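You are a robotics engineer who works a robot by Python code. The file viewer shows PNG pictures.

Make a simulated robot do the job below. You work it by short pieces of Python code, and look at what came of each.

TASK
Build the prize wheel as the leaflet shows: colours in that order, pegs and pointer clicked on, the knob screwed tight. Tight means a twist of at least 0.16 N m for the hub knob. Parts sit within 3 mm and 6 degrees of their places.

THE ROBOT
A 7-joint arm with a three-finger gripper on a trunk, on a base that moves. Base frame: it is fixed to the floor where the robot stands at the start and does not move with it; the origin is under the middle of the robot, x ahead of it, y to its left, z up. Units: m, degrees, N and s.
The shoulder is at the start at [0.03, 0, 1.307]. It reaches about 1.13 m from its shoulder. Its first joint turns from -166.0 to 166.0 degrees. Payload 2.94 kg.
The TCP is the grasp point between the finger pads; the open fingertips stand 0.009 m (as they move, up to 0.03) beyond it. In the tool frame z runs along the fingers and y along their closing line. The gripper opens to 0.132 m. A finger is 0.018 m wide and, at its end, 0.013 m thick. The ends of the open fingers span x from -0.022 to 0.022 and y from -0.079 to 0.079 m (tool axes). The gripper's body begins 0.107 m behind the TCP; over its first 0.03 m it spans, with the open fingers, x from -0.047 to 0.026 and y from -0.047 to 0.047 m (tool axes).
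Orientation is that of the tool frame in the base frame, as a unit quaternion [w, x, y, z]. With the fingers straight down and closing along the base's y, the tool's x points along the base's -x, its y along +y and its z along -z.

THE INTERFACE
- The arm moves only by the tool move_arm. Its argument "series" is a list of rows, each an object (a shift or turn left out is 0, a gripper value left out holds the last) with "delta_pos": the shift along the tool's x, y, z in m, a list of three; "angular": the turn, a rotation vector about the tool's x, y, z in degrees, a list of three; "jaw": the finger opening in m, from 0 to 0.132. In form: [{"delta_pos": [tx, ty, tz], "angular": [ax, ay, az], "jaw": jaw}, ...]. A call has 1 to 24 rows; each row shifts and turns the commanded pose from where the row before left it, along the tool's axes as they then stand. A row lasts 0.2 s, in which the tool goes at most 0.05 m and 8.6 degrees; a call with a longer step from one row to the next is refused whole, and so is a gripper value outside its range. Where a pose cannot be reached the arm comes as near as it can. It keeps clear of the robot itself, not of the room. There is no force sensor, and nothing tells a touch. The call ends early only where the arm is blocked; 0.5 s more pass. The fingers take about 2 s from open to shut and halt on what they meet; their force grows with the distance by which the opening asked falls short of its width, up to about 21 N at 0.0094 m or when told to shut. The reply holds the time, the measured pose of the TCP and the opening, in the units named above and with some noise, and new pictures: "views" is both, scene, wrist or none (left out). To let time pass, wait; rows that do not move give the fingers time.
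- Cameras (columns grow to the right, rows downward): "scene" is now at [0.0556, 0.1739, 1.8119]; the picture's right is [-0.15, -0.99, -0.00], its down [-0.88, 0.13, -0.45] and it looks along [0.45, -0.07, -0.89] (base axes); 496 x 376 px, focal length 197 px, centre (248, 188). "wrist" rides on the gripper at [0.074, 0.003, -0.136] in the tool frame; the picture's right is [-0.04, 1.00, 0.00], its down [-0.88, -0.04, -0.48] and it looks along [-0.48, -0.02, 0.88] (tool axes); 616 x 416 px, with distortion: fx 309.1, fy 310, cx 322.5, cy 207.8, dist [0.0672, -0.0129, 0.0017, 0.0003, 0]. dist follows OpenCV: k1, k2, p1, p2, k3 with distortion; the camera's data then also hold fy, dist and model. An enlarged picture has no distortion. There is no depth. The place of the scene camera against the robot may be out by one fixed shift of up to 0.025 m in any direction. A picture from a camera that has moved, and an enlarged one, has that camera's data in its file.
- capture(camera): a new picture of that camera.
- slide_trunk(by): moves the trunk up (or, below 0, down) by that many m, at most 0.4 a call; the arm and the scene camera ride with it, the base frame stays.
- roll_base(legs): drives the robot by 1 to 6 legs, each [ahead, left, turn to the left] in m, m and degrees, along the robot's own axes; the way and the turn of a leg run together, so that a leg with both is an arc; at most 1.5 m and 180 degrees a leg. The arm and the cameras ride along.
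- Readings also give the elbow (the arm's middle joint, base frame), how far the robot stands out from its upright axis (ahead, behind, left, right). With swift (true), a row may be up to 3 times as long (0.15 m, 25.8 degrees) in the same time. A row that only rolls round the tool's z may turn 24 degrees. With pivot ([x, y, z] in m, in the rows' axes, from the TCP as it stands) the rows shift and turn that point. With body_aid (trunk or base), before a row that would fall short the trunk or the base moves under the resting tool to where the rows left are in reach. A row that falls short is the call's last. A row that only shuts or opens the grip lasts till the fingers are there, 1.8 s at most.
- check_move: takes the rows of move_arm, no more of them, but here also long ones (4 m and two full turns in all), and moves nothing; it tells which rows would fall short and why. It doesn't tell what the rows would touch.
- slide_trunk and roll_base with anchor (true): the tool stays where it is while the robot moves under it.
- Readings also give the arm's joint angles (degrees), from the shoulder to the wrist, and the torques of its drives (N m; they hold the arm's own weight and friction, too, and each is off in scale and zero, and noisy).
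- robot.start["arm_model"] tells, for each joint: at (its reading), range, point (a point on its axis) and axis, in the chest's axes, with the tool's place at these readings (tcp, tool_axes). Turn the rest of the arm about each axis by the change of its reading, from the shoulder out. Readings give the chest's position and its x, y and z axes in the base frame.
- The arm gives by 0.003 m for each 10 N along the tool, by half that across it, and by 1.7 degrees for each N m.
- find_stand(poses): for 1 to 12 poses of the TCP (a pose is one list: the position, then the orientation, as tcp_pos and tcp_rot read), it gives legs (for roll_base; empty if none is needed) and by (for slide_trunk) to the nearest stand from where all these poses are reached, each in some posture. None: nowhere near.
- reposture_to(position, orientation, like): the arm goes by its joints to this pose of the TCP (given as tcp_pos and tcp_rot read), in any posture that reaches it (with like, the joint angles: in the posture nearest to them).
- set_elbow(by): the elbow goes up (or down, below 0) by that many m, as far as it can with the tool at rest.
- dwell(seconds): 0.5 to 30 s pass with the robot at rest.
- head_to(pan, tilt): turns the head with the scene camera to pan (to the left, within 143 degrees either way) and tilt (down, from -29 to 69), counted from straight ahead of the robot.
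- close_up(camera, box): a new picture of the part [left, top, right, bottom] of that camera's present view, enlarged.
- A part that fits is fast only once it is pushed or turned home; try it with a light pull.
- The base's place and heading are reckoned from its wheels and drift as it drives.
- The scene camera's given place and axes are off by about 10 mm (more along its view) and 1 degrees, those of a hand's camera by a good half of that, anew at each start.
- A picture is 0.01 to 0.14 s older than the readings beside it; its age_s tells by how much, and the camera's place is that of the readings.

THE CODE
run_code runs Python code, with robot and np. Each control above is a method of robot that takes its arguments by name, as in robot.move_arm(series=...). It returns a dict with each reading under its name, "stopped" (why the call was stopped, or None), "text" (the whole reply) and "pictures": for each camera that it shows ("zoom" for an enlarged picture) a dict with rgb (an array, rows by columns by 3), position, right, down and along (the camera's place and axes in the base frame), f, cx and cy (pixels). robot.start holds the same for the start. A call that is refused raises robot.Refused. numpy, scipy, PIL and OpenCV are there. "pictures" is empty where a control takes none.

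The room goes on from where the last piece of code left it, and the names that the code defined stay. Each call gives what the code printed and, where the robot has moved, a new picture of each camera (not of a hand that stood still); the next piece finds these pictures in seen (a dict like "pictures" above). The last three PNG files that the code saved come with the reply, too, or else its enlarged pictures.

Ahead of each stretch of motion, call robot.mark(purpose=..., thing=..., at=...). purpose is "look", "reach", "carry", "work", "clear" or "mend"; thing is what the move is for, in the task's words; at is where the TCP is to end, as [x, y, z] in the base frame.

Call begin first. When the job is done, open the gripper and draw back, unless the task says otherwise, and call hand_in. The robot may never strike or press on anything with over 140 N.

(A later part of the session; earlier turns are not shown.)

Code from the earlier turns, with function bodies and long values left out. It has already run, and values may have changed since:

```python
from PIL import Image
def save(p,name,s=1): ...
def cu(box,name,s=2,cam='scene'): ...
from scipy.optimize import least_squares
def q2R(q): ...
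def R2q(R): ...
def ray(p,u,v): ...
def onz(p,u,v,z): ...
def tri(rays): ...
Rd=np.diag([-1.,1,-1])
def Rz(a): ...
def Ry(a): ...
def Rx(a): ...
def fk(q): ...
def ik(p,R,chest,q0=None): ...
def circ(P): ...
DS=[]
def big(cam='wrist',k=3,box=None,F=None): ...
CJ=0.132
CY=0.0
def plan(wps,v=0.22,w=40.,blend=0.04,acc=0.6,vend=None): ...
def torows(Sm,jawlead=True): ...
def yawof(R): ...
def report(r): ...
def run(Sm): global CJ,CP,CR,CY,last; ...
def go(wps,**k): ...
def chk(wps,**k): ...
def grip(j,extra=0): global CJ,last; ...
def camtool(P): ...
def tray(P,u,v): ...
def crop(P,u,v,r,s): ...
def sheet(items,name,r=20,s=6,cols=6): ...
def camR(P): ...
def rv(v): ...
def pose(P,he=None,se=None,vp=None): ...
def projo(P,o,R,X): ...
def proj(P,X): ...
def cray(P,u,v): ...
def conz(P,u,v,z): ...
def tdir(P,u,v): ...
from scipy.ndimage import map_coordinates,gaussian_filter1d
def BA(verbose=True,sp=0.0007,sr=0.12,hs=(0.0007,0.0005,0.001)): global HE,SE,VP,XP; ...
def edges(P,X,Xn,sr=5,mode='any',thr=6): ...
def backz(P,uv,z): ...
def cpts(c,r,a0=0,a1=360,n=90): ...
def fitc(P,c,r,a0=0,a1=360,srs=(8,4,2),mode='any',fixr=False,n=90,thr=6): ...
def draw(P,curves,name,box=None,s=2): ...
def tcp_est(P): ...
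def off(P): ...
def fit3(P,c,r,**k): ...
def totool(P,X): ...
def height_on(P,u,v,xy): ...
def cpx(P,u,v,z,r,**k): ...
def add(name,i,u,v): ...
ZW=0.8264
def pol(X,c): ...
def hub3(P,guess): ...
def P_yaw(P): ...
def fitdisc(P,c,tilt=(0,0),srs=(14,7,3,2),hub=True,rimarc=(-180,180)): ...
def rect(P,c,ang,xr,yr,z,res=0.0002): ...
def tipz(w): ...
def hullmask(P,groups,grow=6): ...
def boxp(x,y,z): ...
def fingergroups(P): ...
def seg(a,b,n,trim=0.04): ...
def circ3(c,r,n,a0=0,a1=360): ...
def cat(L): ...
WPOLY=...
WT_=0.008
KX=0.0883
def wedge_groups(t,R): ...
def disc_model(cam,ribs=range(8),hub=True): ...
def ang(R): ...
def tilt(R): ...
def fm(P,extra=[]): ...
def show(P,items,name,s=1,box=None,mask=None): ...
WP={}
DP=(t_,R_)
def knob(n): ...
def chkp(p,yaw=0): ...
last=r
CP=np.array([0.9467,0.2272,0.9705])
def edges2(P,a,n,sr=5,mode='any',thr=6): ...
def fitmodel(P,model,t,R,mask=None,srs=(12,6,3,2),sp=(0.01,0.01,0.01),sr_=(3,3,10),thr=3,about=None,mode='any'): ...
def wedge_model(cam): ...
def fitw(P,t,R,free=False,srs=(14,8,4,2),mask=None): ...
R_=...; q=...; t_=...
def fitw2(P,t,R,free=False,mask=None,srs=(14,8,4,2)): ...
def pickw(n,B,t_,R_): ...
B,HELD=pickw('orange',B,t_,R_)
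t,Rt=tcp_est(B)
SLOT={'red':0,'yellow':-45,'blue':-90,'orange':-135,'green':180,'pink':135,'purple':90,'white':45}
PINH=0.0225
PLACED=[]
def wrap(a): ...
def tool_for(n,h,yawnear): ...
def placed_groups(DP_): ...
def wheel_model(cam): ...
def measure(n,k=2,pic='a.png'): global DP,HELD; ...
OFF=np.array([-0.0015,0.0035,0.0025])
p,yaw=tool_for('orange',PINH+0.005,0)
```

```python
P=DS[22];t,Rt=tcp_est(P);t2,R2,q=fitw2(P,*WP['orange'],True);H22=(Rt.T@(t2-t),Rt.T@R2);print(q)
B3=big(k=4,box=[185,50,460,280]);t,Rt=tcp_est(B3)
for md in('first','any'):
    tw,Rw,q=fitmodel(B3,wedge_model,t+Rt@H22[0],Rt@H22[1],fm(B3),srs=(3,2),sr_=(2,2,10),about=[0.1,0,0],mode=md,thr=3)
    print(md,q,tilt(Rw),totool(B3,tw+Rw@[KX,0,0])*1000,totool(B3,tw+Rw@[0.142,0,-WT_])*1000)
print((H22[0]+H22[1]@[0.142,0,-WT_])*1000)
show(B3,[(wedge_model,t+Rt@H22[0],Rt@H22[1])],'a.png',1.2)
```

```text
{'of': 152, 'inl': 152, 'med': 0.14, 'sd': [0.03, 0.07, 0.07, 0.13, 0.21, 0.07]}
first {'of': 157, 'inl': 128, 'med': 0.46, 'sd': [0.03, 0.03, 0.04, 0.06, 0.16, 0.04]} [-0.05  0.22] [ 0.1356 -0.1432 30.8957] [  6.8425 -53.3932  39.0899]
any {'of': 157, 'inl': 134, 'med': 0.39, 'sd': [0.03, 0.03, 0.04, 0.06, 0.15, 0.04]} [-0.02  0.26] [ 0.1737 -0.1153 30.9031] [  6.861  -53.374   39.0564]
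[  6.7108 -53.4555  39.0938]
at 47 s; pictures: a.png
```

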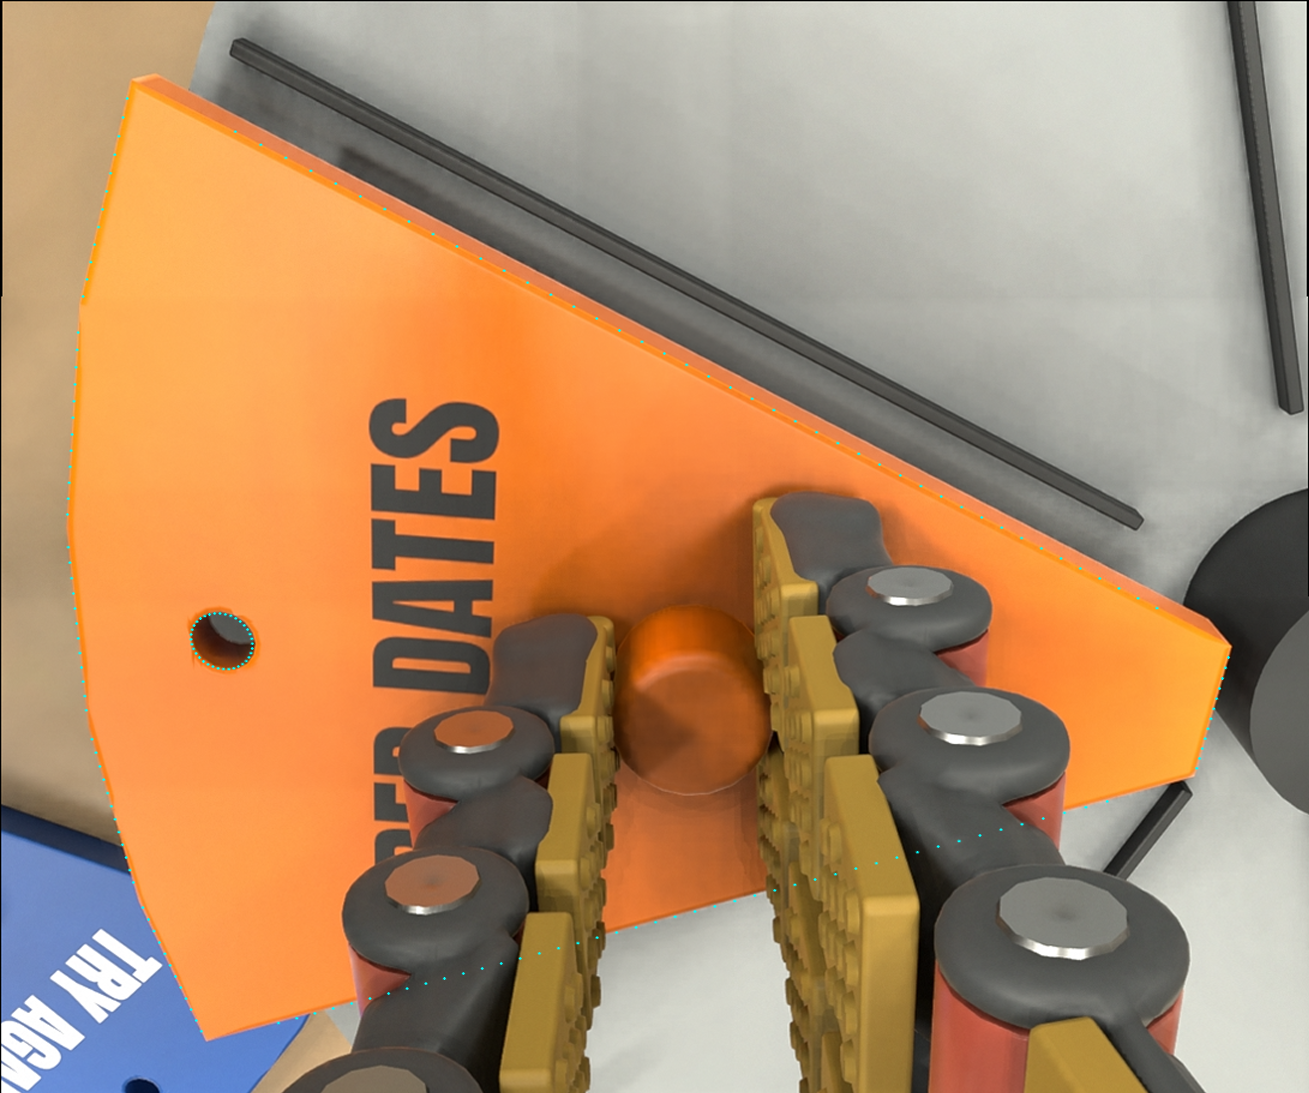

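```python
def fitheld(B):
    t,Rt=tcp_est(B);m=fm(B);t0,R0=t+Rt@HELD[0],Rt@HELD[1]
    C=[fitmodel(B,wedge_model,t0,R0,m,srs=s,sr_=(sr,sr,10),about=[0.1,0,0],mode=md,thr=2.5) for s,sr,md in[((1.5,1.5),0.3,'any'),((4,2,1.5),2,'first'),((10,6,3,1.5),3,'first')]]
    sc=[C[0][2]['inl']*1.15,C[1][2]['inl'],C[2][2]['inl']];return C[int(np.argmax(sc))],int(np.argmax(sc))
def measure(n,k=2,pic='a.png',B=None):
    global HELD,DP
    B=B or big(k=k);t,Rt=tcp_est(B)
    (tw,Rw,q),ci=fitheld(B);HELD=(Rt.T@(tw-t),Rt.T@Rw)
    m=fm(B,wedge_groups(tw,Rw))
    td,Rdd,qd=fitmodel(B,wheel_model,*DP,m,srs=(16,10,5,3,2),sr_=(2,2,10));DP=(td,Rdd)
    Rs=Rdd@Rz(SLOT[n]);pin=td+Rs@[0.142,0,PINH];hole=tw+Rw@[0.142,0,-WT_]
    e=pin-hole;ea=wrap(ang(Rs)-ang(Rw));tip=(td+Rs@[0.0262,0,0])-(tw+Rw@[0.0262,0,-WT_]);h=(tw+Rw@[KX,0,-WT_]-td)@Rdd[:,2]
    print(B['id'],'wedge',ci,q['inl'],q['of'],'tilt',tilt(Rw),'knob in tool',(totool(B,tw+Rw@[KX,0,0])*1000).round(1),'| disc',td,round(ang(Rdd),2),tilt(Rdd),qd['inl'],qd['of'],'sd',qd['sd'][:3],'off',(off(B)*1000).round(1))
    print('  pin-hole mm',(e*1000).round(2),'rad/tan',(Rs.T@e*1000).round(2)[:2],'heading err',round(ea,2),'tip',(tip*1000).round(2),'height above seat',round(h*1000,2))
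    if pic: show(B,[(wedge_model,tw,Rw),(wheel_model,td,Rdd)],pic,0.8)
    return dict(B=B,e=e,ea=ea,hole=hole,pin=pin,t=t,tw=tw,Rw=Rw,h=h)
def corr(M):
    """shift and turn that bring the hole on the pin"""
    arm=M['hole']-M['t'];d=M['e']-(Rz(M['ea'])@arm-arm);d[2]=0;return d,M['ea']
HELD=H22;M=measure('orange',B=DS[23],pic=None)
d,da=corr(M);print(d,da)
go([(CP+d+[0,0,-0.001],CY+da,None),(CP+d+[0,0,-0.011],CY+da,None)],v=0.025,blend=0.001,vend=0.1)
M=measure('orange')
```

```text
23 wedge 0 154 154 tilt [-0.02  0.34] knob in tool [ 0.2 -0.1 30.8] | disc [0.5069 0.199  0.876 ] -2.53 [0.01 0.18] 251 257 sd [0.05, 0.02, 0.07] off [0.2 1.3 1.6]
  pin-hole mm [-0.64 -0.47 -3.51] rad/tan [ 0.78 -0.09] heading err 0.2 tip [ -0.91  -0.24 -25.84] height above seat 25.94
[-0.0008 -0.0003  0.    ] 0.19885878285526815
t 48.1 stop None tcp [0.4404, 0.1393, 0.9305] err mm [-1.6  1.2  2.2] rot err [ 0.12  0.32 -0.15] w 0.0167 q [-23.1, 7.5, 48.8, 114.5, 1.5, 9.3, 62.2] tau [-1.74, -19.57, -17.23, -1.64, 0.21, -0.02, -0.17] chest z 1.2894
25 wedge 0 150 155 tilt [-0.01  0.33] knob in tool [ 0.2 -0.  30.8] | disc [0.5057 0.2005 0.8776] -2.54 [-0.04  0.04] 230 241 sd [0.05, 0.02, 0.06] off [-1.6  1.7  3.3]
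  pin-hole mm [0.75 0.7  7.15] rad/tan [-1.03 -0.  ] heading err 0.25 tip [  0.43   1.06 -14.91] height above seat 15.15
at 48 s; pictures: scene, wrist, a.png
```

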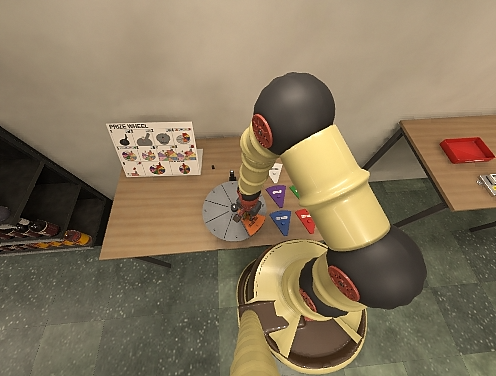

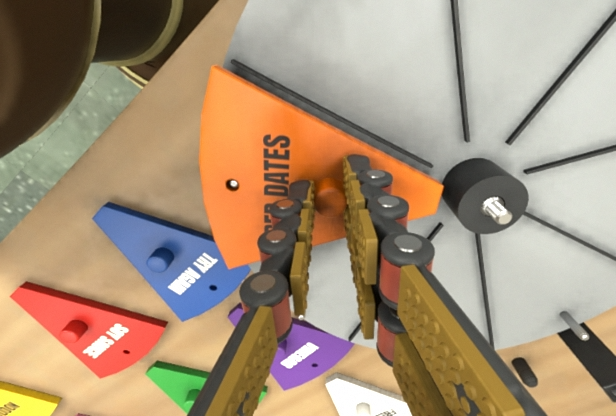

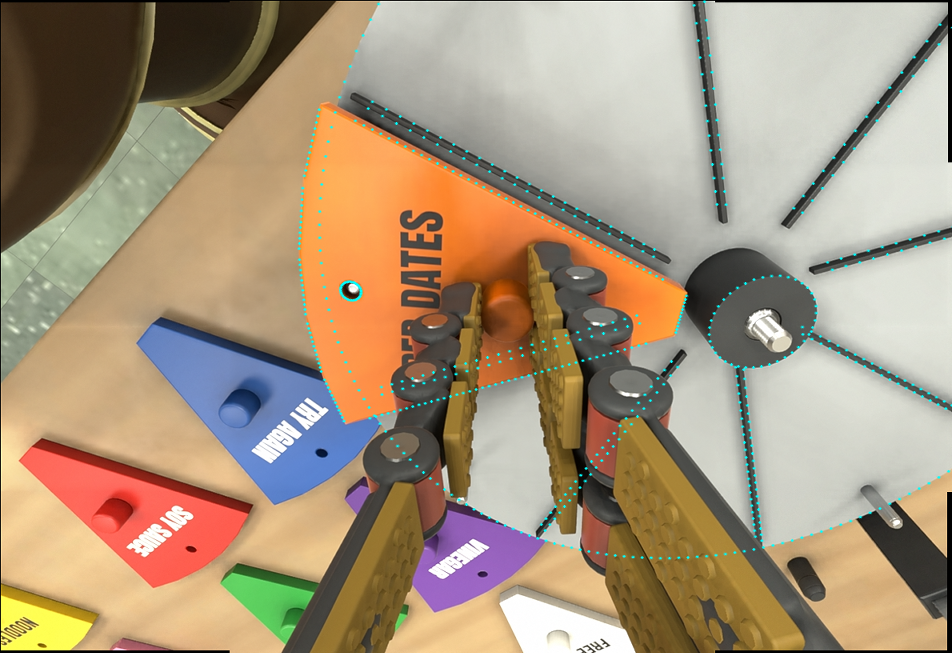

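```python
Z=big(k=6,box=[185,150,287,219]);
tw,Rw=M['tw'],M['Rw']
draw(Z,[cpts(tw+Rw@[0.142,0,0],0.0035,n=30),cpts(M['pin'],0.0015,n=16)],'a.png',s=4)
```

```text
at 48 s; pictures: a.png
```

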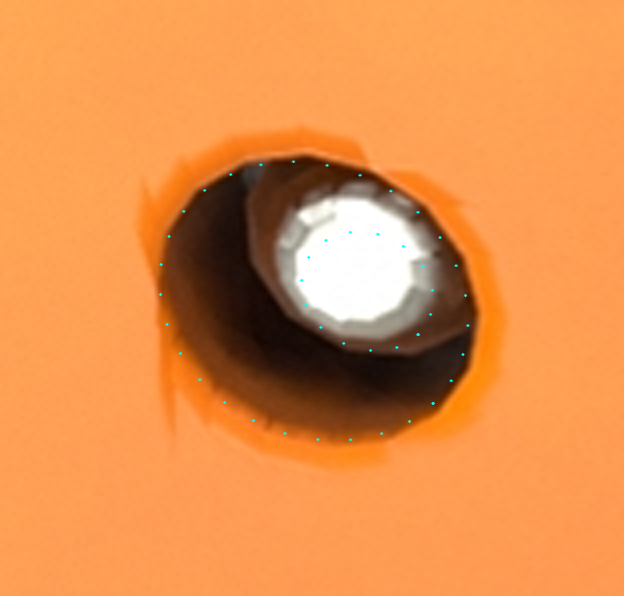

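```python
ims=[]
for P,g in((DS[14],([0.5059,0.1982,0.9378],Rz(-2.6))),(DS[11],([0.5606,0.5727,0.8253],Rz(7)))):
    td,Rdd,q=fitmodel(P,disc_model,*g,fm(P),srs=(6,3,2));print(td,ang(Rdd),tilt(Rdd),q['inl'],q['of'])
    for a in((0,-45,-90) if P['id']==14 else (0,-90,90)):
        Rs=Rdd@Rz(a);b=td+Rs@[0.142,0,0]
        o,_=pose(P);az=np.degrees(np.arctan2(*(o-b)[1::-1]))
        cb_,rb_,qq=fitc(P,b,0.003,az-80,az+80,srs=(4,2),n=40,thr=2)
        print(a,'base',(Rs.T@(cb_-td)*1000).round(2),round(rb_*1000,2),qq)
        c=proj(P,b+Rdd[:,2]*0.012)[0]
        ims.append(draw(P,[cpts(b,0.003,n=16),cpts(b+Rdd[:,2]*0.021,0.0015,n=12),cpts(b+Rdd[:,2]*0.017,0.003,n=16)],None,[c[0]-70,c[1]-60,int(c[0]-70)+140,int(c[1]-60)+120],4))
Image.fromarray(np.vstack([np.hstack(ims[:3]),np.hstack(ims[3:])])).save('a.png')
```

```text
[0.5056 0.1983 0.9379] -2.508495486487026 [0.37 0.13] 283 306
0 base [142.28  -0.01   0.  ] 2.87 (40, 0.011)
-45 base [142.22  -0.15  -0.  ] 2.87 (40, 0.014)
-90 base [142.27  -0.24  -0.  ] 2.9 (40, 0.02)
[0.5606 0.5728 0.8253] 7.014247689515737 [-0.06 -0.02] 419 424
0 base [142.25  -0.03  -0.  ] 2.84 (40, 0.011)
-90 base [142.31  -0.16   0.  ] 2.92 (40, 0.012)
90 base [142.27   0.16   0.  ] 2.9 (40, 0.014)
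at 48 s; pictures: a.png
```

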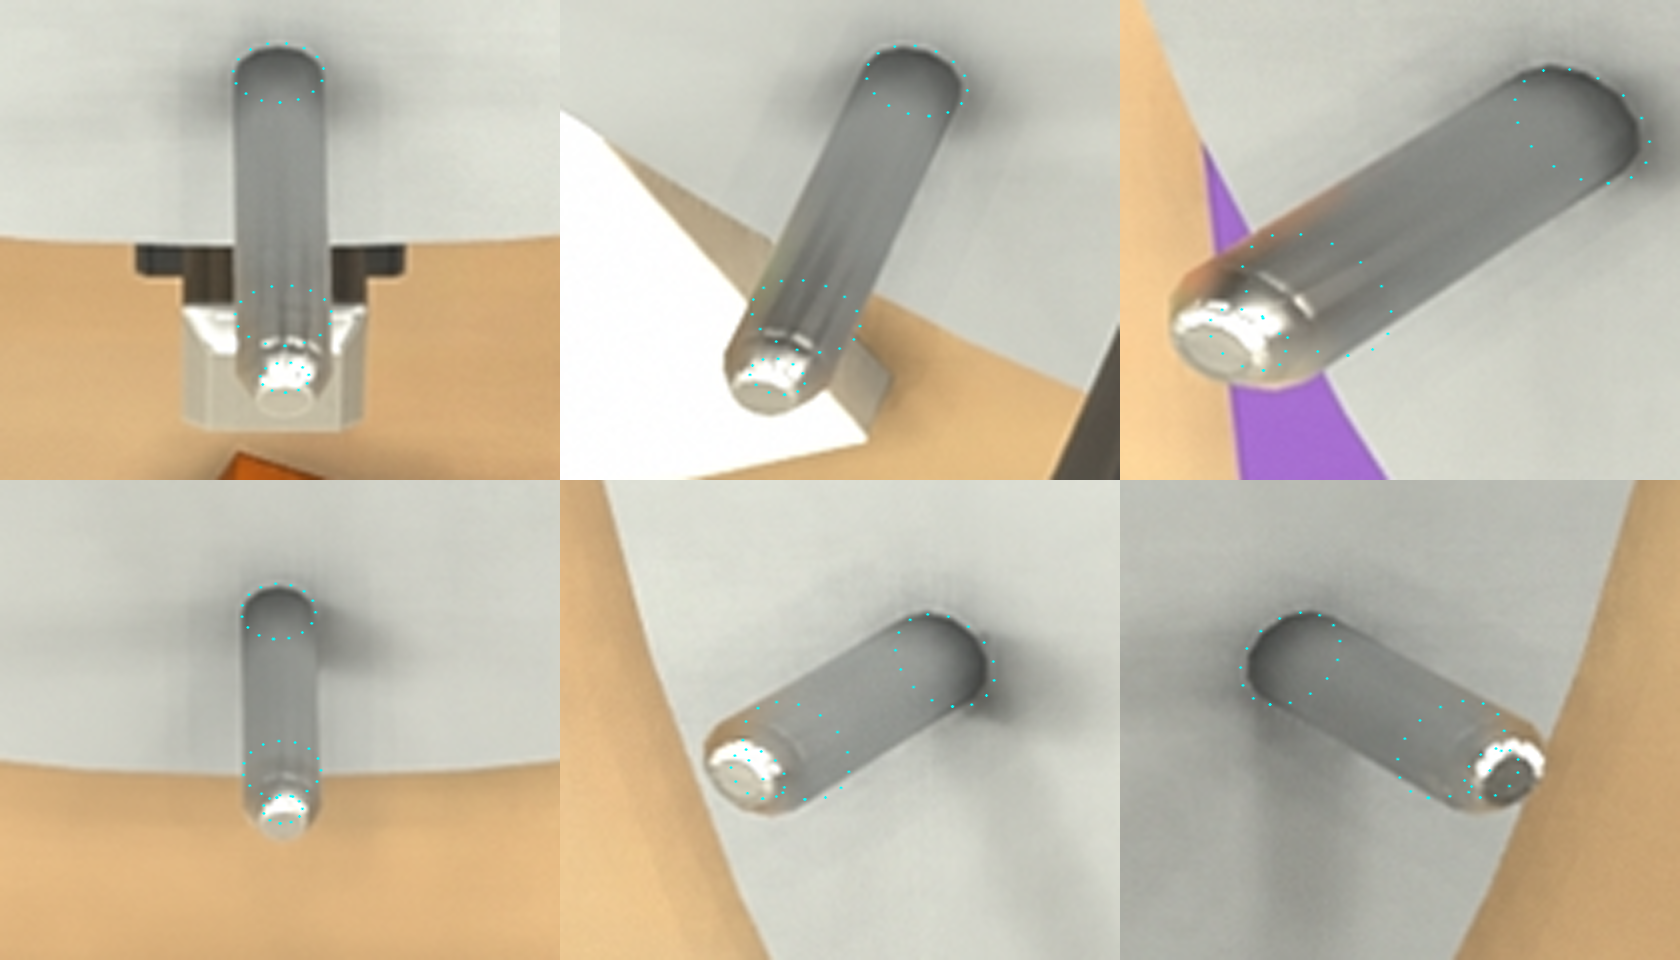

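```python
d,da=corr(M);d*=0.5
go([(CP+d+[0,0,-M['h']],CY+da*0.5,None)],v=0.035,vend=0.1)
M=measure('orange')
```

```text
t 49.3 stop None tcp [0.4407, 0.1399, 0.916] err mm [-1.6  1.4  2.8] rot err [ 0.01  0.36 -0.27] w 0.0167 q [-23.2, 9.3, 49.8, 113.1, 1.6, 7.9, 62.1] tau [-2.38, -18.86, -16.46, -1.79, 0.2, -0.11, -0.2] chest z 1.2894
27 wedge 0 142 154 tilt [0.   0.34] knob in tool [ 0.2 -0.1 30.9] | disc [0.5065 0.1994 0.8759] -2.06 [0.06 0.04] 170 187 sd [0.05, 0.02, 0.06] off [-0.5  1.   2.6]
  pin-hole mm [ 1.1  -0.79 21.4 ] rad/tan [-0.25  1.32] heading err 0.79 tip [ 0.    0.38 -0.78] height above seat 0.95
at 49 s; pictures: scene, wrist, a.png
```

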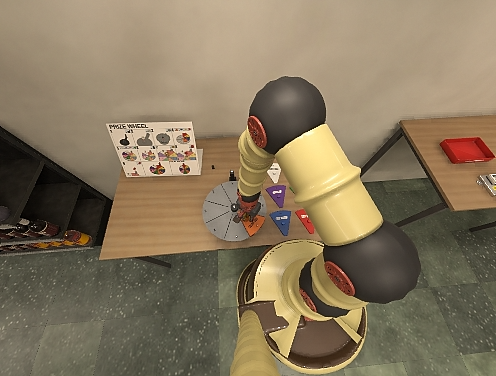

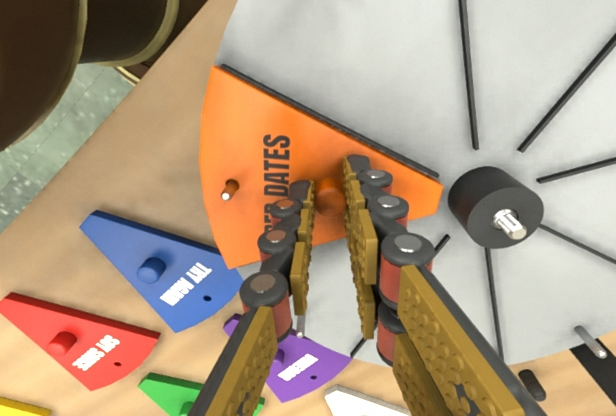

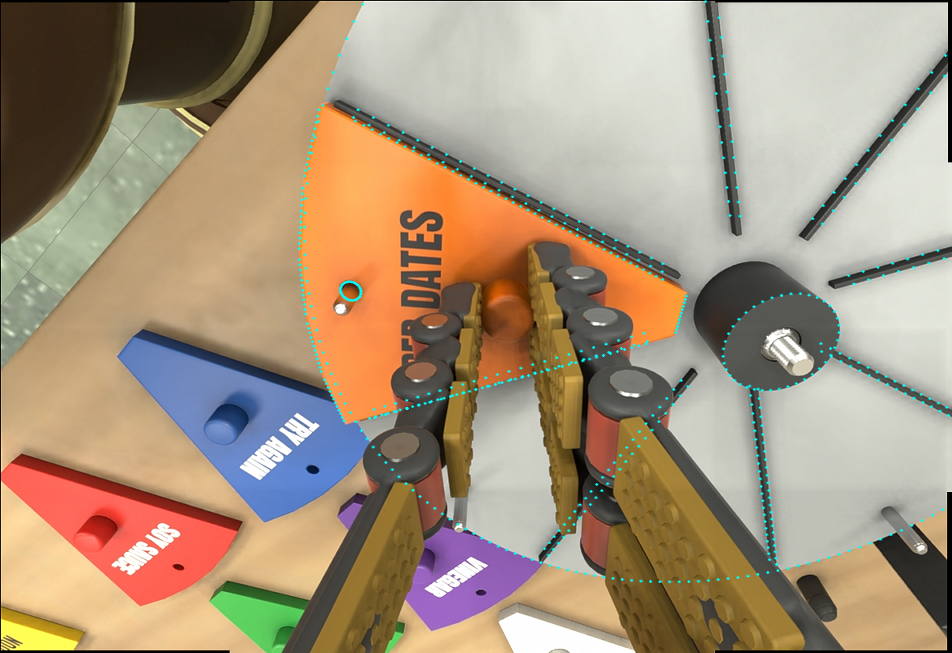

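```python
PR=0.1422
def cyl_edges(cam,c,r,z0,z1,n):
    v=cam[:2]-np.array(c[:2]);dd=np.linalg.norm(v)
    if dd<r*2.5: return []
    a=np.arctan2(v[1],v[0]);b=np.arccos(r/dd);L=[]
    for s in(-1,1):
        p=np.array(c[:2])+r*np.array([np.cos(a+s*b),np.sin(a+s*b)]);L.append(seg([*p,z0],[*p,z1],n))
    return L
PEGGED=[]
def wheel_model(cam):
    idx=[int(round(SLOT[m]/45))%8 for m in PLACED]
    ribs=[i for i in range(8) if i not in idx and (i+1)%8 not in idx]
    X,T=disc_model(cam,ribs);rr=np.linalg.norm(X[:,:2],axis=1);a=np.degrees(np.arctan2(X[:,1],X[:,0]));k=np.ones(len(X),bool)
    for m in PLACED: k&=~((rr>0.159)&(np.abs(wrap(a-SLOT[m]))<28))
    L=[(X[k],T[k])]
    for m,s in SLOT.items():
        if m in PEGGED: continue
        L+=cyl_edges(cam,Rz(s)@[PR,0,0],0.00295,0.010 if m in PLACED else 0.002,0.018,8)
    L+=cyl_edges(cam,[0,0],0.01805,0.010,0.026,8)
    return cat(L)
def release(dz=-0.001,j=0.032):
    go([(CP+[0,0,dz],None,None)],v=0.02) if abs(dz)>0.0015 else None
    global last,CJ
    p=CP+[0,0,dz if abs(dz)<=0.0015 else 0]
    run(np.array([np.r_[p,CY,CJ],np.r_[p,CY,j],np.r_[p,CY,j],np.r_[p,CY,j]]))
def reachw(n,phi,zc=0.975):
    global OFF
    k=knob(n);yaw=wrap(ang(WP[n][1])-phi);OFF=np.array([-0.001,0.002,0.002])
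    robot.mark(purpose='reach',thing=n+' wedge',at=[k[0],k[1],0.858])
    go([(np.r_[CP[:2],zc],None,0.034),(np.r_[k[:2],zc-0.01]-OFF,yaw,0.036),(np.r_[k[:2],0.893]-OFF,yaw,0.036)],blend=0.035,vend=0.35)
    B=big(k=2,box=[120,20,540,340])
    t_,R_,q=fitw2(B,*WP[n]);print('hover',t_+R_@[KX,0,0],round(ang(R_),2),q['inl'],q['of'],'knob in tool',(totool(B,t_+R_@[KX,0,0])*1000).round(1))
    show(B,[(wedge_model,t_,R_)],'a.png');return B,t_,R_
robot.mark(purpose='clear',thing='orange wedge',at=(CP+[0,0,0.06]).tolist())
release(-0.001);PLACED.append('orange')
B,t_,R_=reachw('blue',0)
S=big('scene',6,[195,170,285,250]);save(S,'b.png',1.5)
```

```text
t 50.6 stop None tcp [0.4405, 0.1392, 0.915] err mm [-1.8  0.7  2.8] rot err [0.01 0.36 0.24] w 0.0318 q [-23.4, 9.4, 49.8, 113.1, 1.3, 7.8, 62.1] tau [-1.89, -19.4, -17.12, -1.37, 0.18, -0.11, -0.15] chest z 1.2894
t 53.9 stop None tcp [0.41, -0.0347, 0.8926] err mm [-3.1  2.7  1.6] rot err [-0.12  0.11 -0.21] w 0.0358 q [6.9, 9.7, 53.8, 117.8, 2.0, -1.3, -9.6] tau [-2.07, -17.77, -15.27, 0.57, 0.19, 0.01, -0.21] chest z 1.2933
hover [ 0.412  -0.0338  0.8243] 1.01 101 112 knob in tool [-3.1 -0.7 68.7]
at 54 s; pictures: scene, wrist, a.png, b.png
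```

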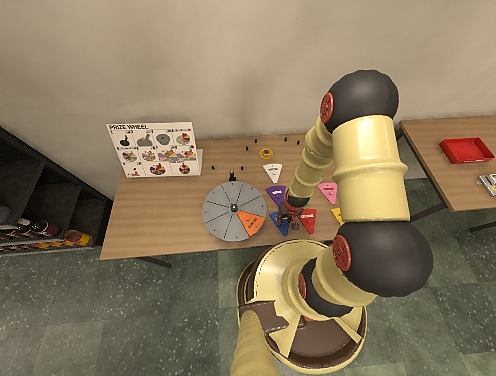

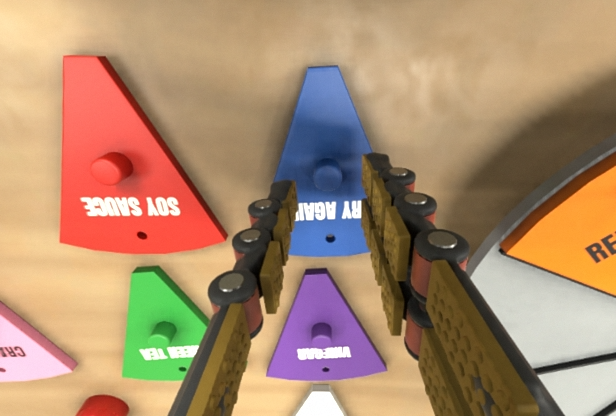

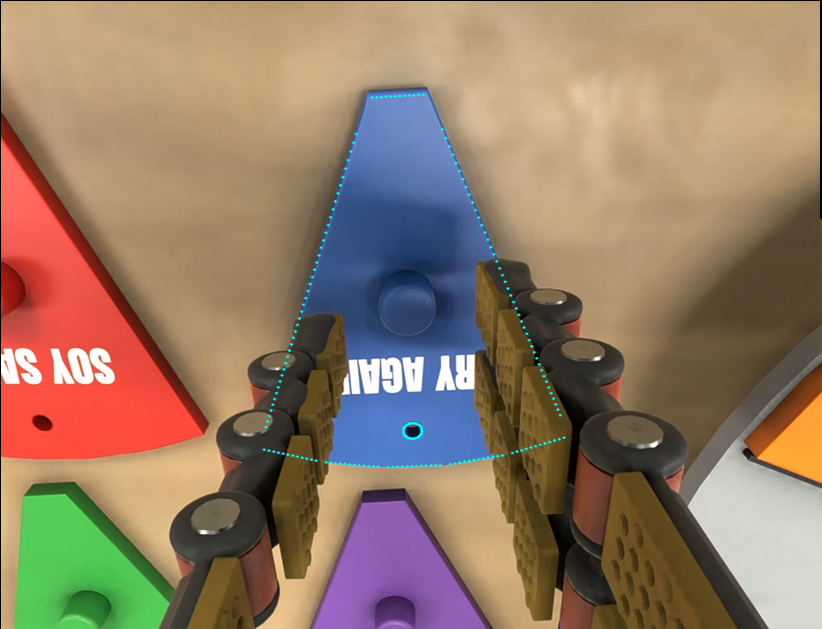

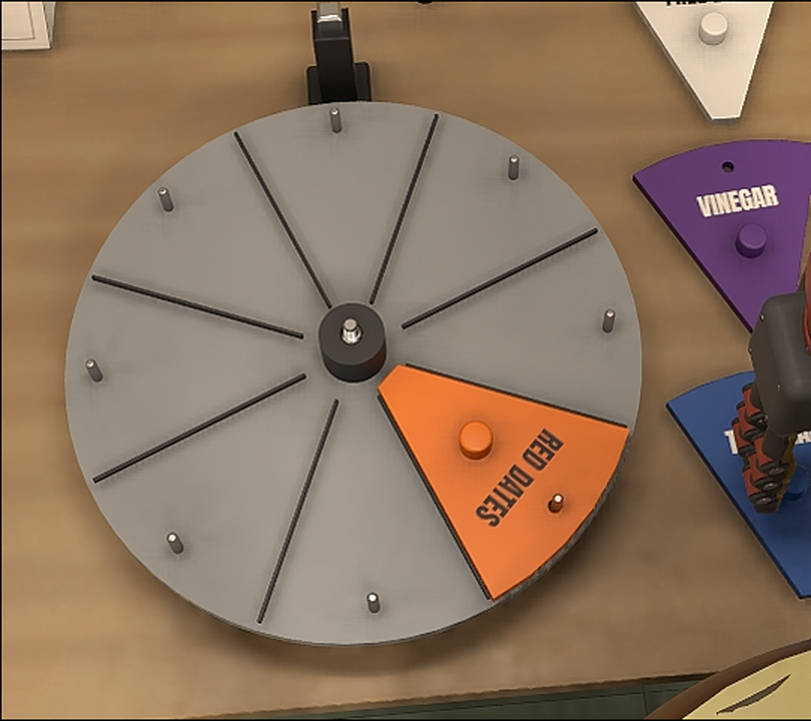

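```python
B=big(k=2)
print(tcp_est(B)[0])
for n in('blue','red','purple'):
    for md in('first','any'):
        a=fitmodel(B,wedge_model,*WP[n],fm(B),srs=(8,4,2,1.5),sr_=(.2,.2,10),about=[0.1,0,0],mode=md,thr=3);print(n,md,a[0]+a[1]@[KX,0,0],round(ang(a[1]),2),tilt(a[1]),a[2])
Z=big(k=6,box=[275,50,377,119]);show(Z,[(wedge_model,t_,R_)],'a.png',1.3)
```

```text
[ 0.4091 -0.0329  0.893 ]
blue first [ 0.4119 -0.0338  0.8243] 1.02 [-0.26 -0.02] {'of': 111, 'inl': 102, 'med': 0.15, 'sd': [0.07, 0.03, 0.2, 0.17, 0.18, 0.05]}
blue any [ 0.4104 -0.0338  0.8263] 1.0 [-0.25 -0.02] {'of': 112, 'inl': 103, 'med': 0.17, 'sd': [0.05, 0.03, 0.2, 0.17, 0.17, 0.05]}
red first [ 0.4034 -0.1683  0.8255] -1.94 [-0.26  0.18] {'of': 193, 'inl': 187, 'med': 0.23, 'sd': [0.04, 0.09, 0.11, 0.06, 0.1, 0.06]}
red any [ 0.4026 -0.1678  0.8265] -1.59 [-0.43 -0.33] {'of': 193, 'inl': 191, 'med': 0.13, 'sd': [0.05, 0.08, 0.11, 0.06, 0.09, 0.06]}
purple first [ 0.5612 -0.0426  0.8256] 2.36 [-0.36  0.08] {'of': 160, 'inl': 160, 'med': 0.16, 'sd': [0.4, 0.04, 0.36, 0.08, 0.12, 0.06]}
purple any [ 0.5612 -0.0426  0.8256] 2.36 [-0.37  0.08] {'of': 160, 'inl': 158, 'med': 0.15, 'sd': [0.4, 0.04, 0.36, 0.08, 0.12, 0.06]}
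at 54 s; pictures: a.png
```

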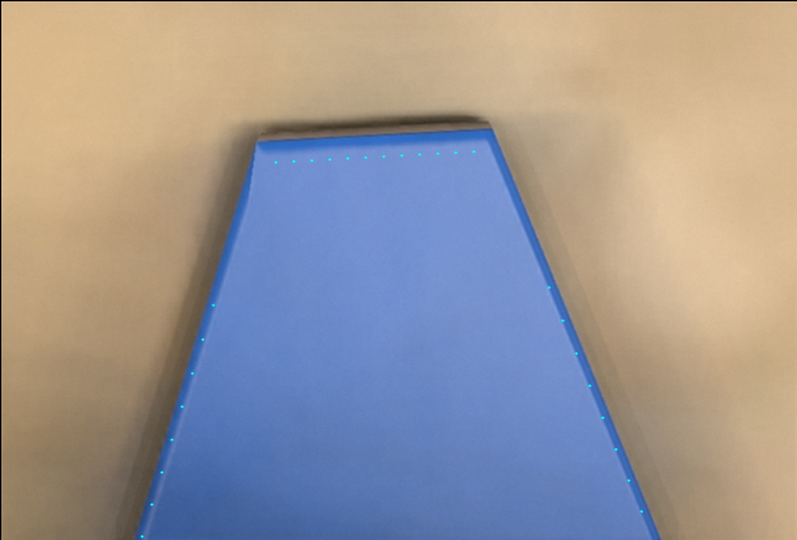

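```python
def wedge_sil(cam):
    L=[]
    for i in range(8):
        a,b=WPOLY[i],WPOLY[(i+1)%8];ln=np.linalg.norm(b-a);nr=np.array([b[1]-a[1],a[0]-b[0]])/ln
        z=-WT_ if (cam[:2]-a)@nr>0 else 0
        L.append(seg([*a,z],[*b,z],max(12,int(ln/0.003)),0.06))
    return cat(L)
def chroma(P):
    if 'chr' not in P:
        im=P['rgb'].astype(np.float32)+12;P['chr']=(im/im.sum(2,keepdims=True)*500).astype(np.float32)
    Q=dict(P);Q['rgb']=P['chr'];del P['chr'];return Q
def fitws(P,t,R,free=False,srs=(14,8,4,2),mask=None,sr=None):
    m=fm(P) if mask is None else mask
    t,R,q=fitmodel(chroma(P),wedge_sil,t,R,m,srs=srs,sr_=sr or ((2,2,10) if free else (.2,.2,10)),about=[0.1,0,0],mode='any',thr=1.5)
    # check with the hole
    try:
        h=t+R@[0.142,0,0];c,r_,qq=fitc(P,h,0.0035,srs=(5,3,2),mode='up',n=36,thr=3);q['hole err mm']=((c-h)[:2]*1000).round(2).tolist()
    except Exception as e: pass
    return t,R,q
for P,n in[(DS[0],'yellow'),(DS[7],'purple'),(DS[7],'white'),(DS[19],'orange'),(DS[21],'orange'),(B,'blue'),(B,'red')]:
    t0,R0=WP[n];t0=t0.copy();t0[2]=ZW
    a=fitws(P,t0,Rz(ang(R0)));print(n,a[0]+a[1]@[KX,0,0],round(ang(a[1]),2),tilt(a[1]),a[2])
Image.fromarray(np.zeros((8,8,3),np.uint8)).save('a.png')
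```

```text
yellow [ 0.3838 -0.3557  0.8292] -8.3 [-0.03  0.02] {'of': 158, 'inl': 158, 'med': 0.15, 'sd': [0.04, 0.05, 0.18, 0.17, 0.18, 0.05], 'hole err mm': [-0.58, -0.12]}
purple [ 0.5616 -0.0444  0.8261] 2.29 [-0.12 -0.42] {'of': 158, 'inl': 158, 'med': 0.2, 'sd': [0.06, 0.11, 0.13, 0.07, 0.08, 0.06], 'hole err mm': [-0.15, 0.16]}
white [ 0.7113 -0.0519  0.8266] -3.62 [-0.22 -0.05] {'of': 123, 'inl': 123, 'med': 0.06, 'sd': [0.31, 0.39, 0.42, 0.09, 0.11, 0.07], 'hole err mm': [-0.59, 0.51]}
orange [0.9445 0.2313 0.827 ] -97.92 [ 0.05 -0.15] {'of': 158, 'inl': 149, 'med': 0.11, 'sd': [0.04, 0.04, 0.13, 0.14, 0.18, 0.04], 'hole err mm': [-0.21, 0.36]}
orange [0.9449 0.2299 0.8261] -97.93 [ 0.06 -0.18] {'of': 110, 'inl': 105, 'med': 0.1, 'sd': [0.03, 0.06, 0.1, 0.14, 0.18, 0.04], 'hole err mm': [0.02, 0.23]}
blue [ 0.4107 -0.0338  0.8263] 0.95 [ 0.1  -0.01] {'of': 76, 'inl': 76, 'med': 0.22, 'sd': [0.05, 0.07, 0.23, 0.17, 0.2, 0.11], 'hole err mm': [-0.14, 0.1]}
red [ 0.403  -0.1683  0.826 ] -1.66 [-0.32 -0.33] {'of': 157, 'inl': 157, 'med': 0.13, 'sd': [0.06, 0.09, 0.11, 0.08, 0.11, 0.07], 'hole err mm': [-0.06, 0.14]}
at 54 s; pictures: a.png
```

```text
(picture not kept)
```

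```python
def pickw(n,B,t_,R_):
    t,Rt=tcp_est(B);kk=t_+R_@[KX,0,0];d=kk-(t+Rt@[0,0,0.0322])
    go([(CP+[d[0],d[1],d[2]*0.4],None,0.034),(CP+d,None,0.030)],v=0.1,blend=0.01,vend=0.2)
    grip(0.004)
    B=big(k=2,box=[120,20,540,340]);t2,R2,q=fitws(B,t_,R_,srs=(18,10,5,3,2),sr=(.4,.4,10))
    t,Rt=tcp_est(B);print('held',n,t2+R2@[KX,0,0],round(ang(R2),2),tilt(R2),q,'knob in tool',totool(B,t2+R2@[KX,0,0])*1000)
    assert 0.014<last['width']<0.019 and q['inl']>0.85*q['of']
    return B,(Rt.T@(t2-t),Rt.T@R2)
def fitheld(B):
    t,Rt=tcp_est(B);m=fm(B);t0,R0=t+Rt@HELD[0],Rt@HELD[1]
    a=fitmodel(chroma(B),wedge_sil,t0,R0,m,srs=(2,1.5),sp=(.0002,.0002,.0001),sr_=(.05,.05,.2),about=[0.1,0,0],thr=1.5)
    if a[2]['inl']>0.8*a[2]['of']: return (t0,R0,a[2]),0
    b=fitws(B,t0,R0,True,mask=m)
    return ((t0,R0,a[2]),0) if a[2]['inl']*1.15>=b[2]['inl'] else (b,1)
def carryw(n,yawnear,zc=0.975):
    p,yaw=tool_for(n,PINH+0.005,yawnear);OFF=np.array([-0.001,0.002,0.0022])
    robot.mark(purpose='carry',thing=n+' wedge onto the disc',at=(p-[0,0,PINH+0.005]).tolist())
    go([(np.r_[CP[:2],zc],None,None),(np.r_[p[:2],zc]-OFF,yaw,None),(p-OFF,yaw,None)],blend=0.03,vend=0.3)
    return measure(n)
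def reachw(n,phi,zc=0.975):
    k=knob(n);yaw=wrap(ang(WP[n][1])-phi);OFF=np.array([-0.002,0.002,0.002])
    robot.mark(purpose='reach',thing=n+' wedge',at=[k[0],k[1],0.858])
    go([(np.r_[CP[:2],zc],None,0.034),(np.r_[k[:2],zc-0.01]-OFF,yaw,0.036),(np.r_[k[:2],0.893]-OFF,yaw,0.036)],blend=0.035,vend=0.35)
    B=big(k=2,box=[120,20,540,340])
    t_,R_,q=fitws(B,*WP[n]);print('hover',t_+R_@[KX,0,0],round(ang(R_),2),q,'knob in tool',(totool(B,t_+R_@[KX,0,0])*1000).round(1))
    assert q['inl']>0.85*q['of'] and abs(t_[2]-ZW)<0.0025
    return B,t_,R_
t_,R_,q=fitws(B,*WP['blue'])
B,HELD=pickw('blue',B,t_,R_)
M=carryw('blue',-90)
```

```text
t 55.4 stop None tcp [0.409, -0.0333, 0.8591] err mm [-5.8  5.   2.6] rot err [-0.    0.46 -0.09] w 0.0304 q [6.6, 17.8, 53.0, 115.5, 0.9, -6.2, -8.2] tau [-1.81, -19.79, -13.96, 1.42, 0.17, -0.06, -0.18] chest z 1.2956
t 56.4 stop None tcp [0.4099, -0.0344, 0.8576] err mm [-4.9  3.9  1.1] rot err [-0.    0.46 -0.09] w 0.0169 q [6.6, 17.9, 53.0, 115.4, 1.4, -6.0, -8.7] tau [-2.05, -19.33, -14.35, 1.57, 0.28, -0.07, -0.23] chest z 1.2955
held blue [ 0.4122 -0.0334  0.8274] -0.71 [0.85 0.36] {'of': 59, 'inl': 59, 'med': 0.15, 'sd': [0.04, 0.07, 0.33, 0.33, 0.3, 0.1], 'hole err mm': [-0.16, 0.09]} knob in tool [-1.655   0.0222 30.8705]
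t 60.2 stop None tcp [0.5026, 0.1136, 0.9398] err mm [-1.8  2.8 -0.8] rot err [-0.16  0.16 -0.32] w 0.0169 q [-16.6, 13.8, 40.6, 112.4, -0.6, 13.2, 108.3] tau [-2.14, -22.03, -18.33, -2.9, 0.1, -0.13, -0.13] chest z 1.2886
33 wedge 0 59 59 tilt [ 0.34 -0.21] knob in tool [-1.7  0.  30.9] | disc [0.5051 0.1976 0.8751] -2.19 [-0.09  0.1 ] 141 150 sd [0.04, 0.02, 0.09] off [-2.3  1.  -0.6]
  pin-hole mm [ 0.03 -0.72 -3.1 ] rad/tan [0.71 0.05] heading err 0.29 tip [ -0.52  -0.73 -26.19] height above seat 25.87
at 60 s; pictures: scene, wrist, a.png
```

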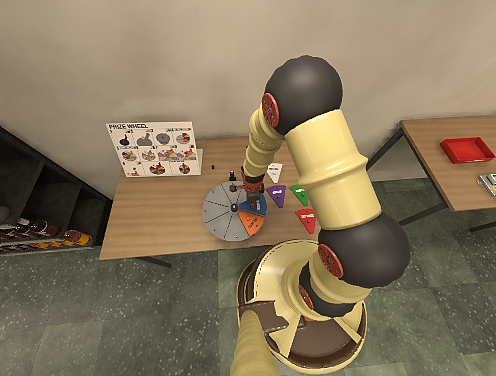

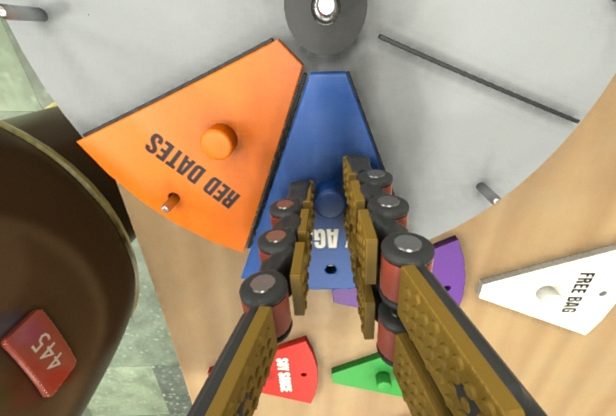

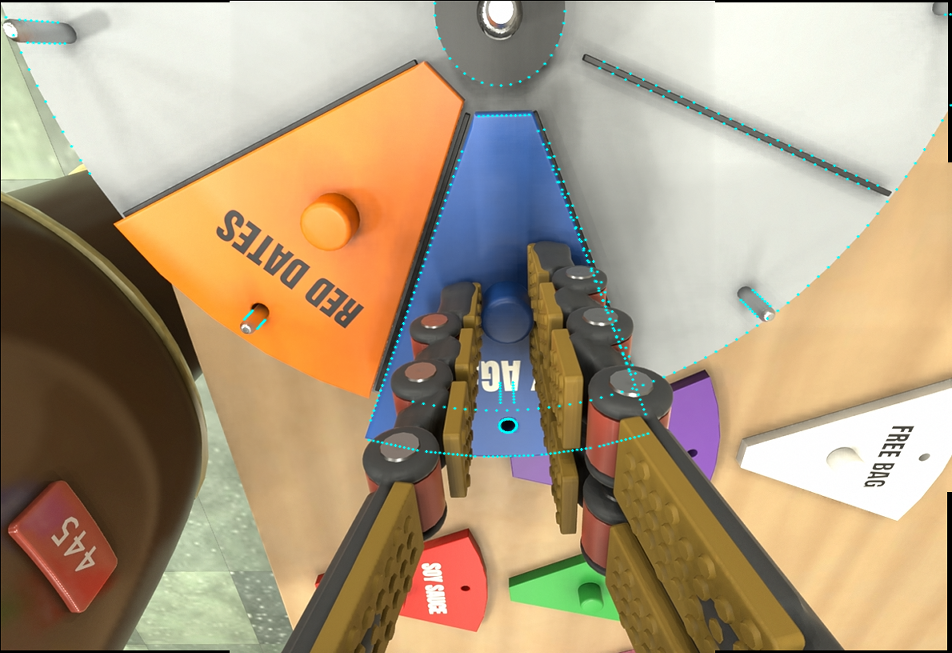

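```python
def seatw(n,M):
    d,da=corr(M);gap=-M['e'][2]
    go([(CP+d+[0,0,-0.3*gap],CY+da,None),(CP+d+[0,0,-gap-0.0075],CY+da,None)],v=0.025,blend=0.001,vend=0.1)
    M=measure(n)
    if np.linalg.norm(M['e'][:2])>0.0018 or M['e'][2]<0.004: print('CHECK');return M,False
    d,da=corr(M)
    go([(CP+0.5*d+[0,0,-M['h']],CY+da*0.7,None)],v=0.035,vend=0.1)
    M=measure(n);return M,M['h']<0.002
M,ok=seatw('blue',M);print(ok)
```

```text
t 61.2 stop None tcp [0.5016, 0.1129, 0.9314] err mm [-2.5  2.8  1.4] rot err [-0.24  0.24  0.04] w 0.0169 q [-16.6, 14.8, 41.2, 111.7, -0.9, 12.2, 108.1] tau [-2.18, -22.15, -18.23, -2.71, 0.28, -0.1, -0.23] chest z 1.2886
34 wedge 1 60 60 tilt [-1.67 -2.83] knob in tool [-1.3 -0.4 26.8] | disc [0.5052 0.2    0.8765] -2.17 [-0.08  0.01] 145 149 sd [0.03, 0.02, 0.09] off [-2.7  3.9  1.6]
  pin-hole mm [ 0.53 -1.37  5.  ] rad/tan [1.35 0.59] heading err -0.21 tip [  0.99  -1.24 -23.36] height above seat 20.22
t 62.2 stop None tcp [0.5032, 0.1124, 0.9138] err mm [-1.3  3.   4.1] rot err [-0.16  0.16  0.35] w 0.0169 q [-16.4, 17.0, 42.1, 110.1, -0.7, 10.8, 107.6] tau [-1.05, -20.42, -16.71, -2.18, 0.08, -0.24, -0.13] chest z 1.2902
35 wedge 0 47 58 tilt [-1.67 -2.85] knob in tool [-1.3 -0.4 26.8] | disc [0.505  0.199  0.8772] -1.62 [-0.13 -1.3 ] 122 129 sd [0.05, 0.02, 0.24] off [-1.3  3.1  4.9]
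  pin-hole mm [-0.25 -1.37 19.28] rad/tan [ 0.93 -0.17] heading err 0.25 tip [-0.69 -0.72 -6.45] height above seat 4.7
False
at 62 s; pictures: scene, wrist, a.png
```

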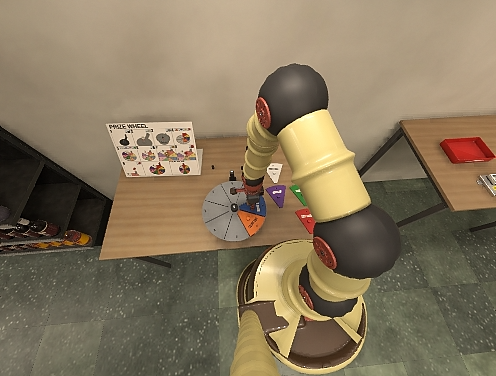

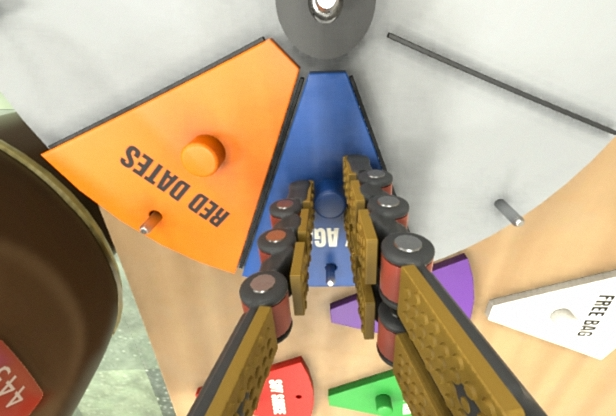

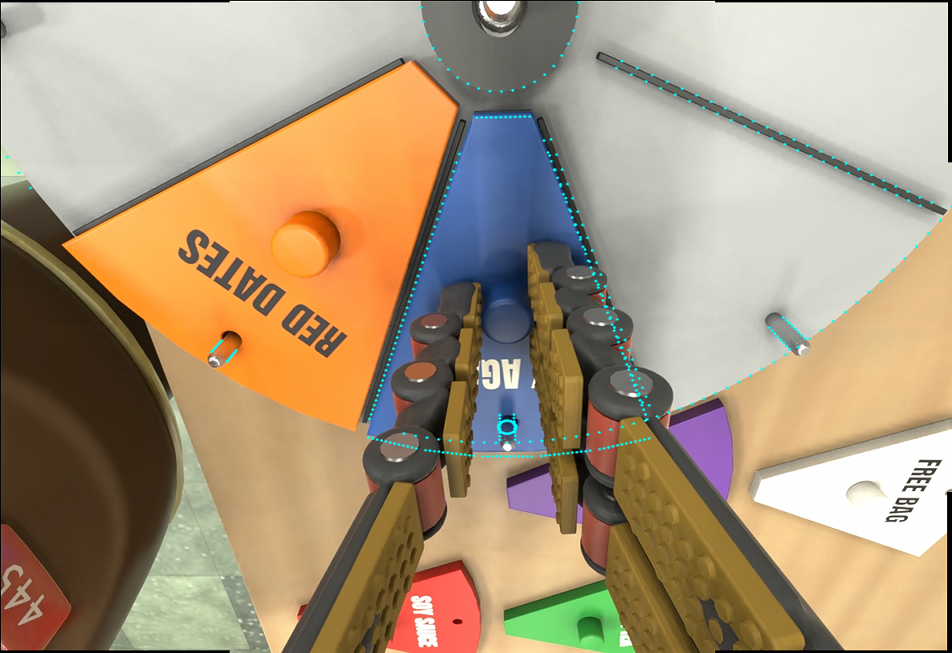

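```python
P=DS[32];t,Rt=tcp_est(P);t2,R2,q=fitws(P,*WP['blue'],srs=(18,10,5,3,2),sr=(.4,.4,10));H0=(Rt.T@(t2-t),Rt.T@R2)
ims=[]
for P in(DS[33],DS[34],DS[35]):
    t,Rt=tcp_est(P);t0,R0=t+Rt@H0[0],Rt@H0[1]
    a=fitmodel(chroma(P),wedge_sil,t0,R0,fm(P),srs=(4,2,1.5),sp=(.002,.002,.0005),sr_=(.5,.5,2),about=[0.1,0,0],thr=1.5)
    print(P['id'],a[2],tilt(a[1]),totool(P,a[0]+a[1]@[KX,0,0])*1000)
    ims.append(show(P,[(wedge_model,t0,R0)],None,1.2,[430,100,850,620]))
Image.fromarray(np.hstack(ims)).save('a.png')
```

```text
33 {'of': 59, 'inl': 59, 'med': 0.16, 'sd': [0.08, 0.04, 0.31, 0.28, 0.39, 0.1]} [ 0.5  -0.28] [-1.359  -0.0617 30.4047]
34 {'of': 59, 'inl': 55, 'med': 0.29, 'sd': [0.09, 0.05, 0.32, 0.29, 0.43, 0.11]} [ 1.07 -0.83] [-1.4979 -0.2235 29.843 ]
35 {'of': 59, 'inl': 34, 'med': 0.05, 'sd': [0.11, 0.06, 0.5, 0.5, 0.5, 0.11]} [ 0.43 -0.13] [-1.7272 -0.28   30.9563]
at 62 s; pictures: a.png
```

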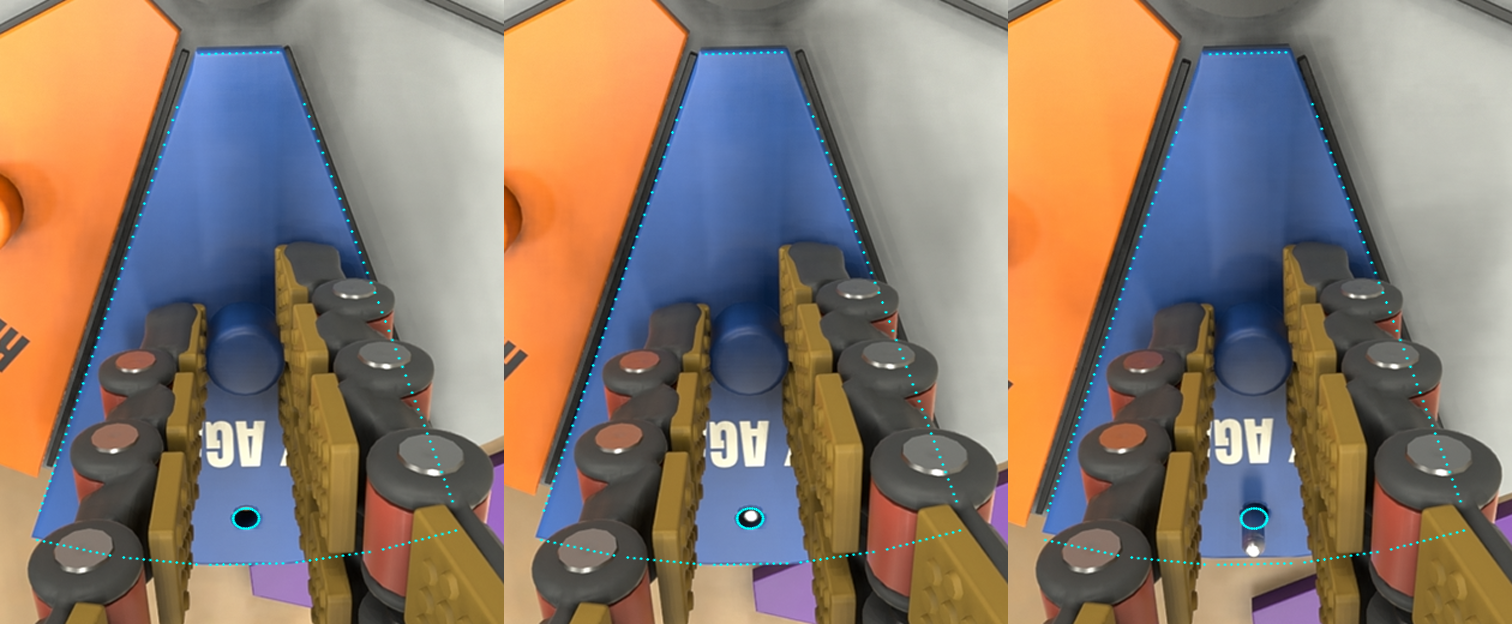

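```python
def fitheld(B):
    t,Rt=tcp_est(B);m=fm(B);t0,R0=t+Rt@HELD0[0],Rt@HELD0[1]
    a=fitmodel(chroma(B),wedge_sil,t0,R0,m,srs=(6,3,2,1.5),sp=(.001,.001,.0001),sr_=(.15,.15,2),about=[KX,0,0],thr=1.5)
    mv=np.linalg.norm((a[0]+a[1]@[0.142,0,0])-(t0+R0@[0.142,0,0]))*1000
    return a,round(float(mv),2)
robot.mark(purpose='clear',thing='blue wedge',at=(CP+[0,0,0.06]).tolist())
p=CP+[0,0,0.0025]
run(np.array([np.r_[p,CY,CJ],np.r_[p,CY,0.032],np.r_[p,CY,0.032],np.r_[p,CY,0.032]]));PLACED.append('blue')
B,t_,R_=reachw('yellow',-90+0 if False else 0)
S=big('scene',6,[195,170,285,250])
td,Rdd,q=fitmodel(S,wheel_model,[0.506,0.1992,0.876],Rz(-2),None,srs=(6,3,2));print(td,ang(Rdd),tilt(Rdd),q);DP=(np.array([0.506,0.1992,0.876]),Rz(ang(Rdd)))
save(S,'a.png',1.5)
```

```text
t 63.7 stop None tcp [0.5012, 0.1116, 0.915] err mm [-3.3  2.2  2.8] rot err [-0.08  0.08 -0.22] w 0.0314 q [-16.4, 16.9, 42.2, 110.3, -0.5, 10.6, 107.8] tau [-1.91, -22.11, -17.4, -2.35, 0.26, -0.13, -0.14] chest z 1.2901
t 68.3 stop None tcp [0.3825, -0.3534, 0.8924] err mm [-3.6  3.9  1.4] rot err [ 0.    0.   -0.04] w 0.0359 q [53.5, 22.6, 41.5, 103.4, 0.3, 12.3, -45.4] tau [-2.09, -24.97, -18.5, -2.45, 0.2, 0.0, -0.2] chest z 1.2865
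hover [ 0.3832 -0.3565  0.8281] -8.36 {'of': 76, 'inl': 64, 'med': 0.15, 'sd': [0.07, 0.08, 0.23, 0.17, 0.2, 0.11], 'hole err mm': [-0.03, 0.03]} knob in tool [-1.  -2.7 64.4]
Traceback (most recent call last):
  File "code64", line 10, in <module>
    B,t_,R_=reachw('yellow',-90+0 if False else 0)
            ~~~~~~^^^^^^^^^^^^^^^^^^^^^^^^^^^^^^^^
  File "code61", line 27, in reachw
    assert q['inl']>0.85*q['of'] and abs(t_[2]-ZW)<0.0025
           ^^^^^^^^^^^^^^^^^^^^^^^^^^^^^^^^^^^^^^^^^^^^^^
AssertionError
at 68 s; pictures: scene, wrist, 382_zoom.png, 383_zoom.png, 384_zoom.png
```

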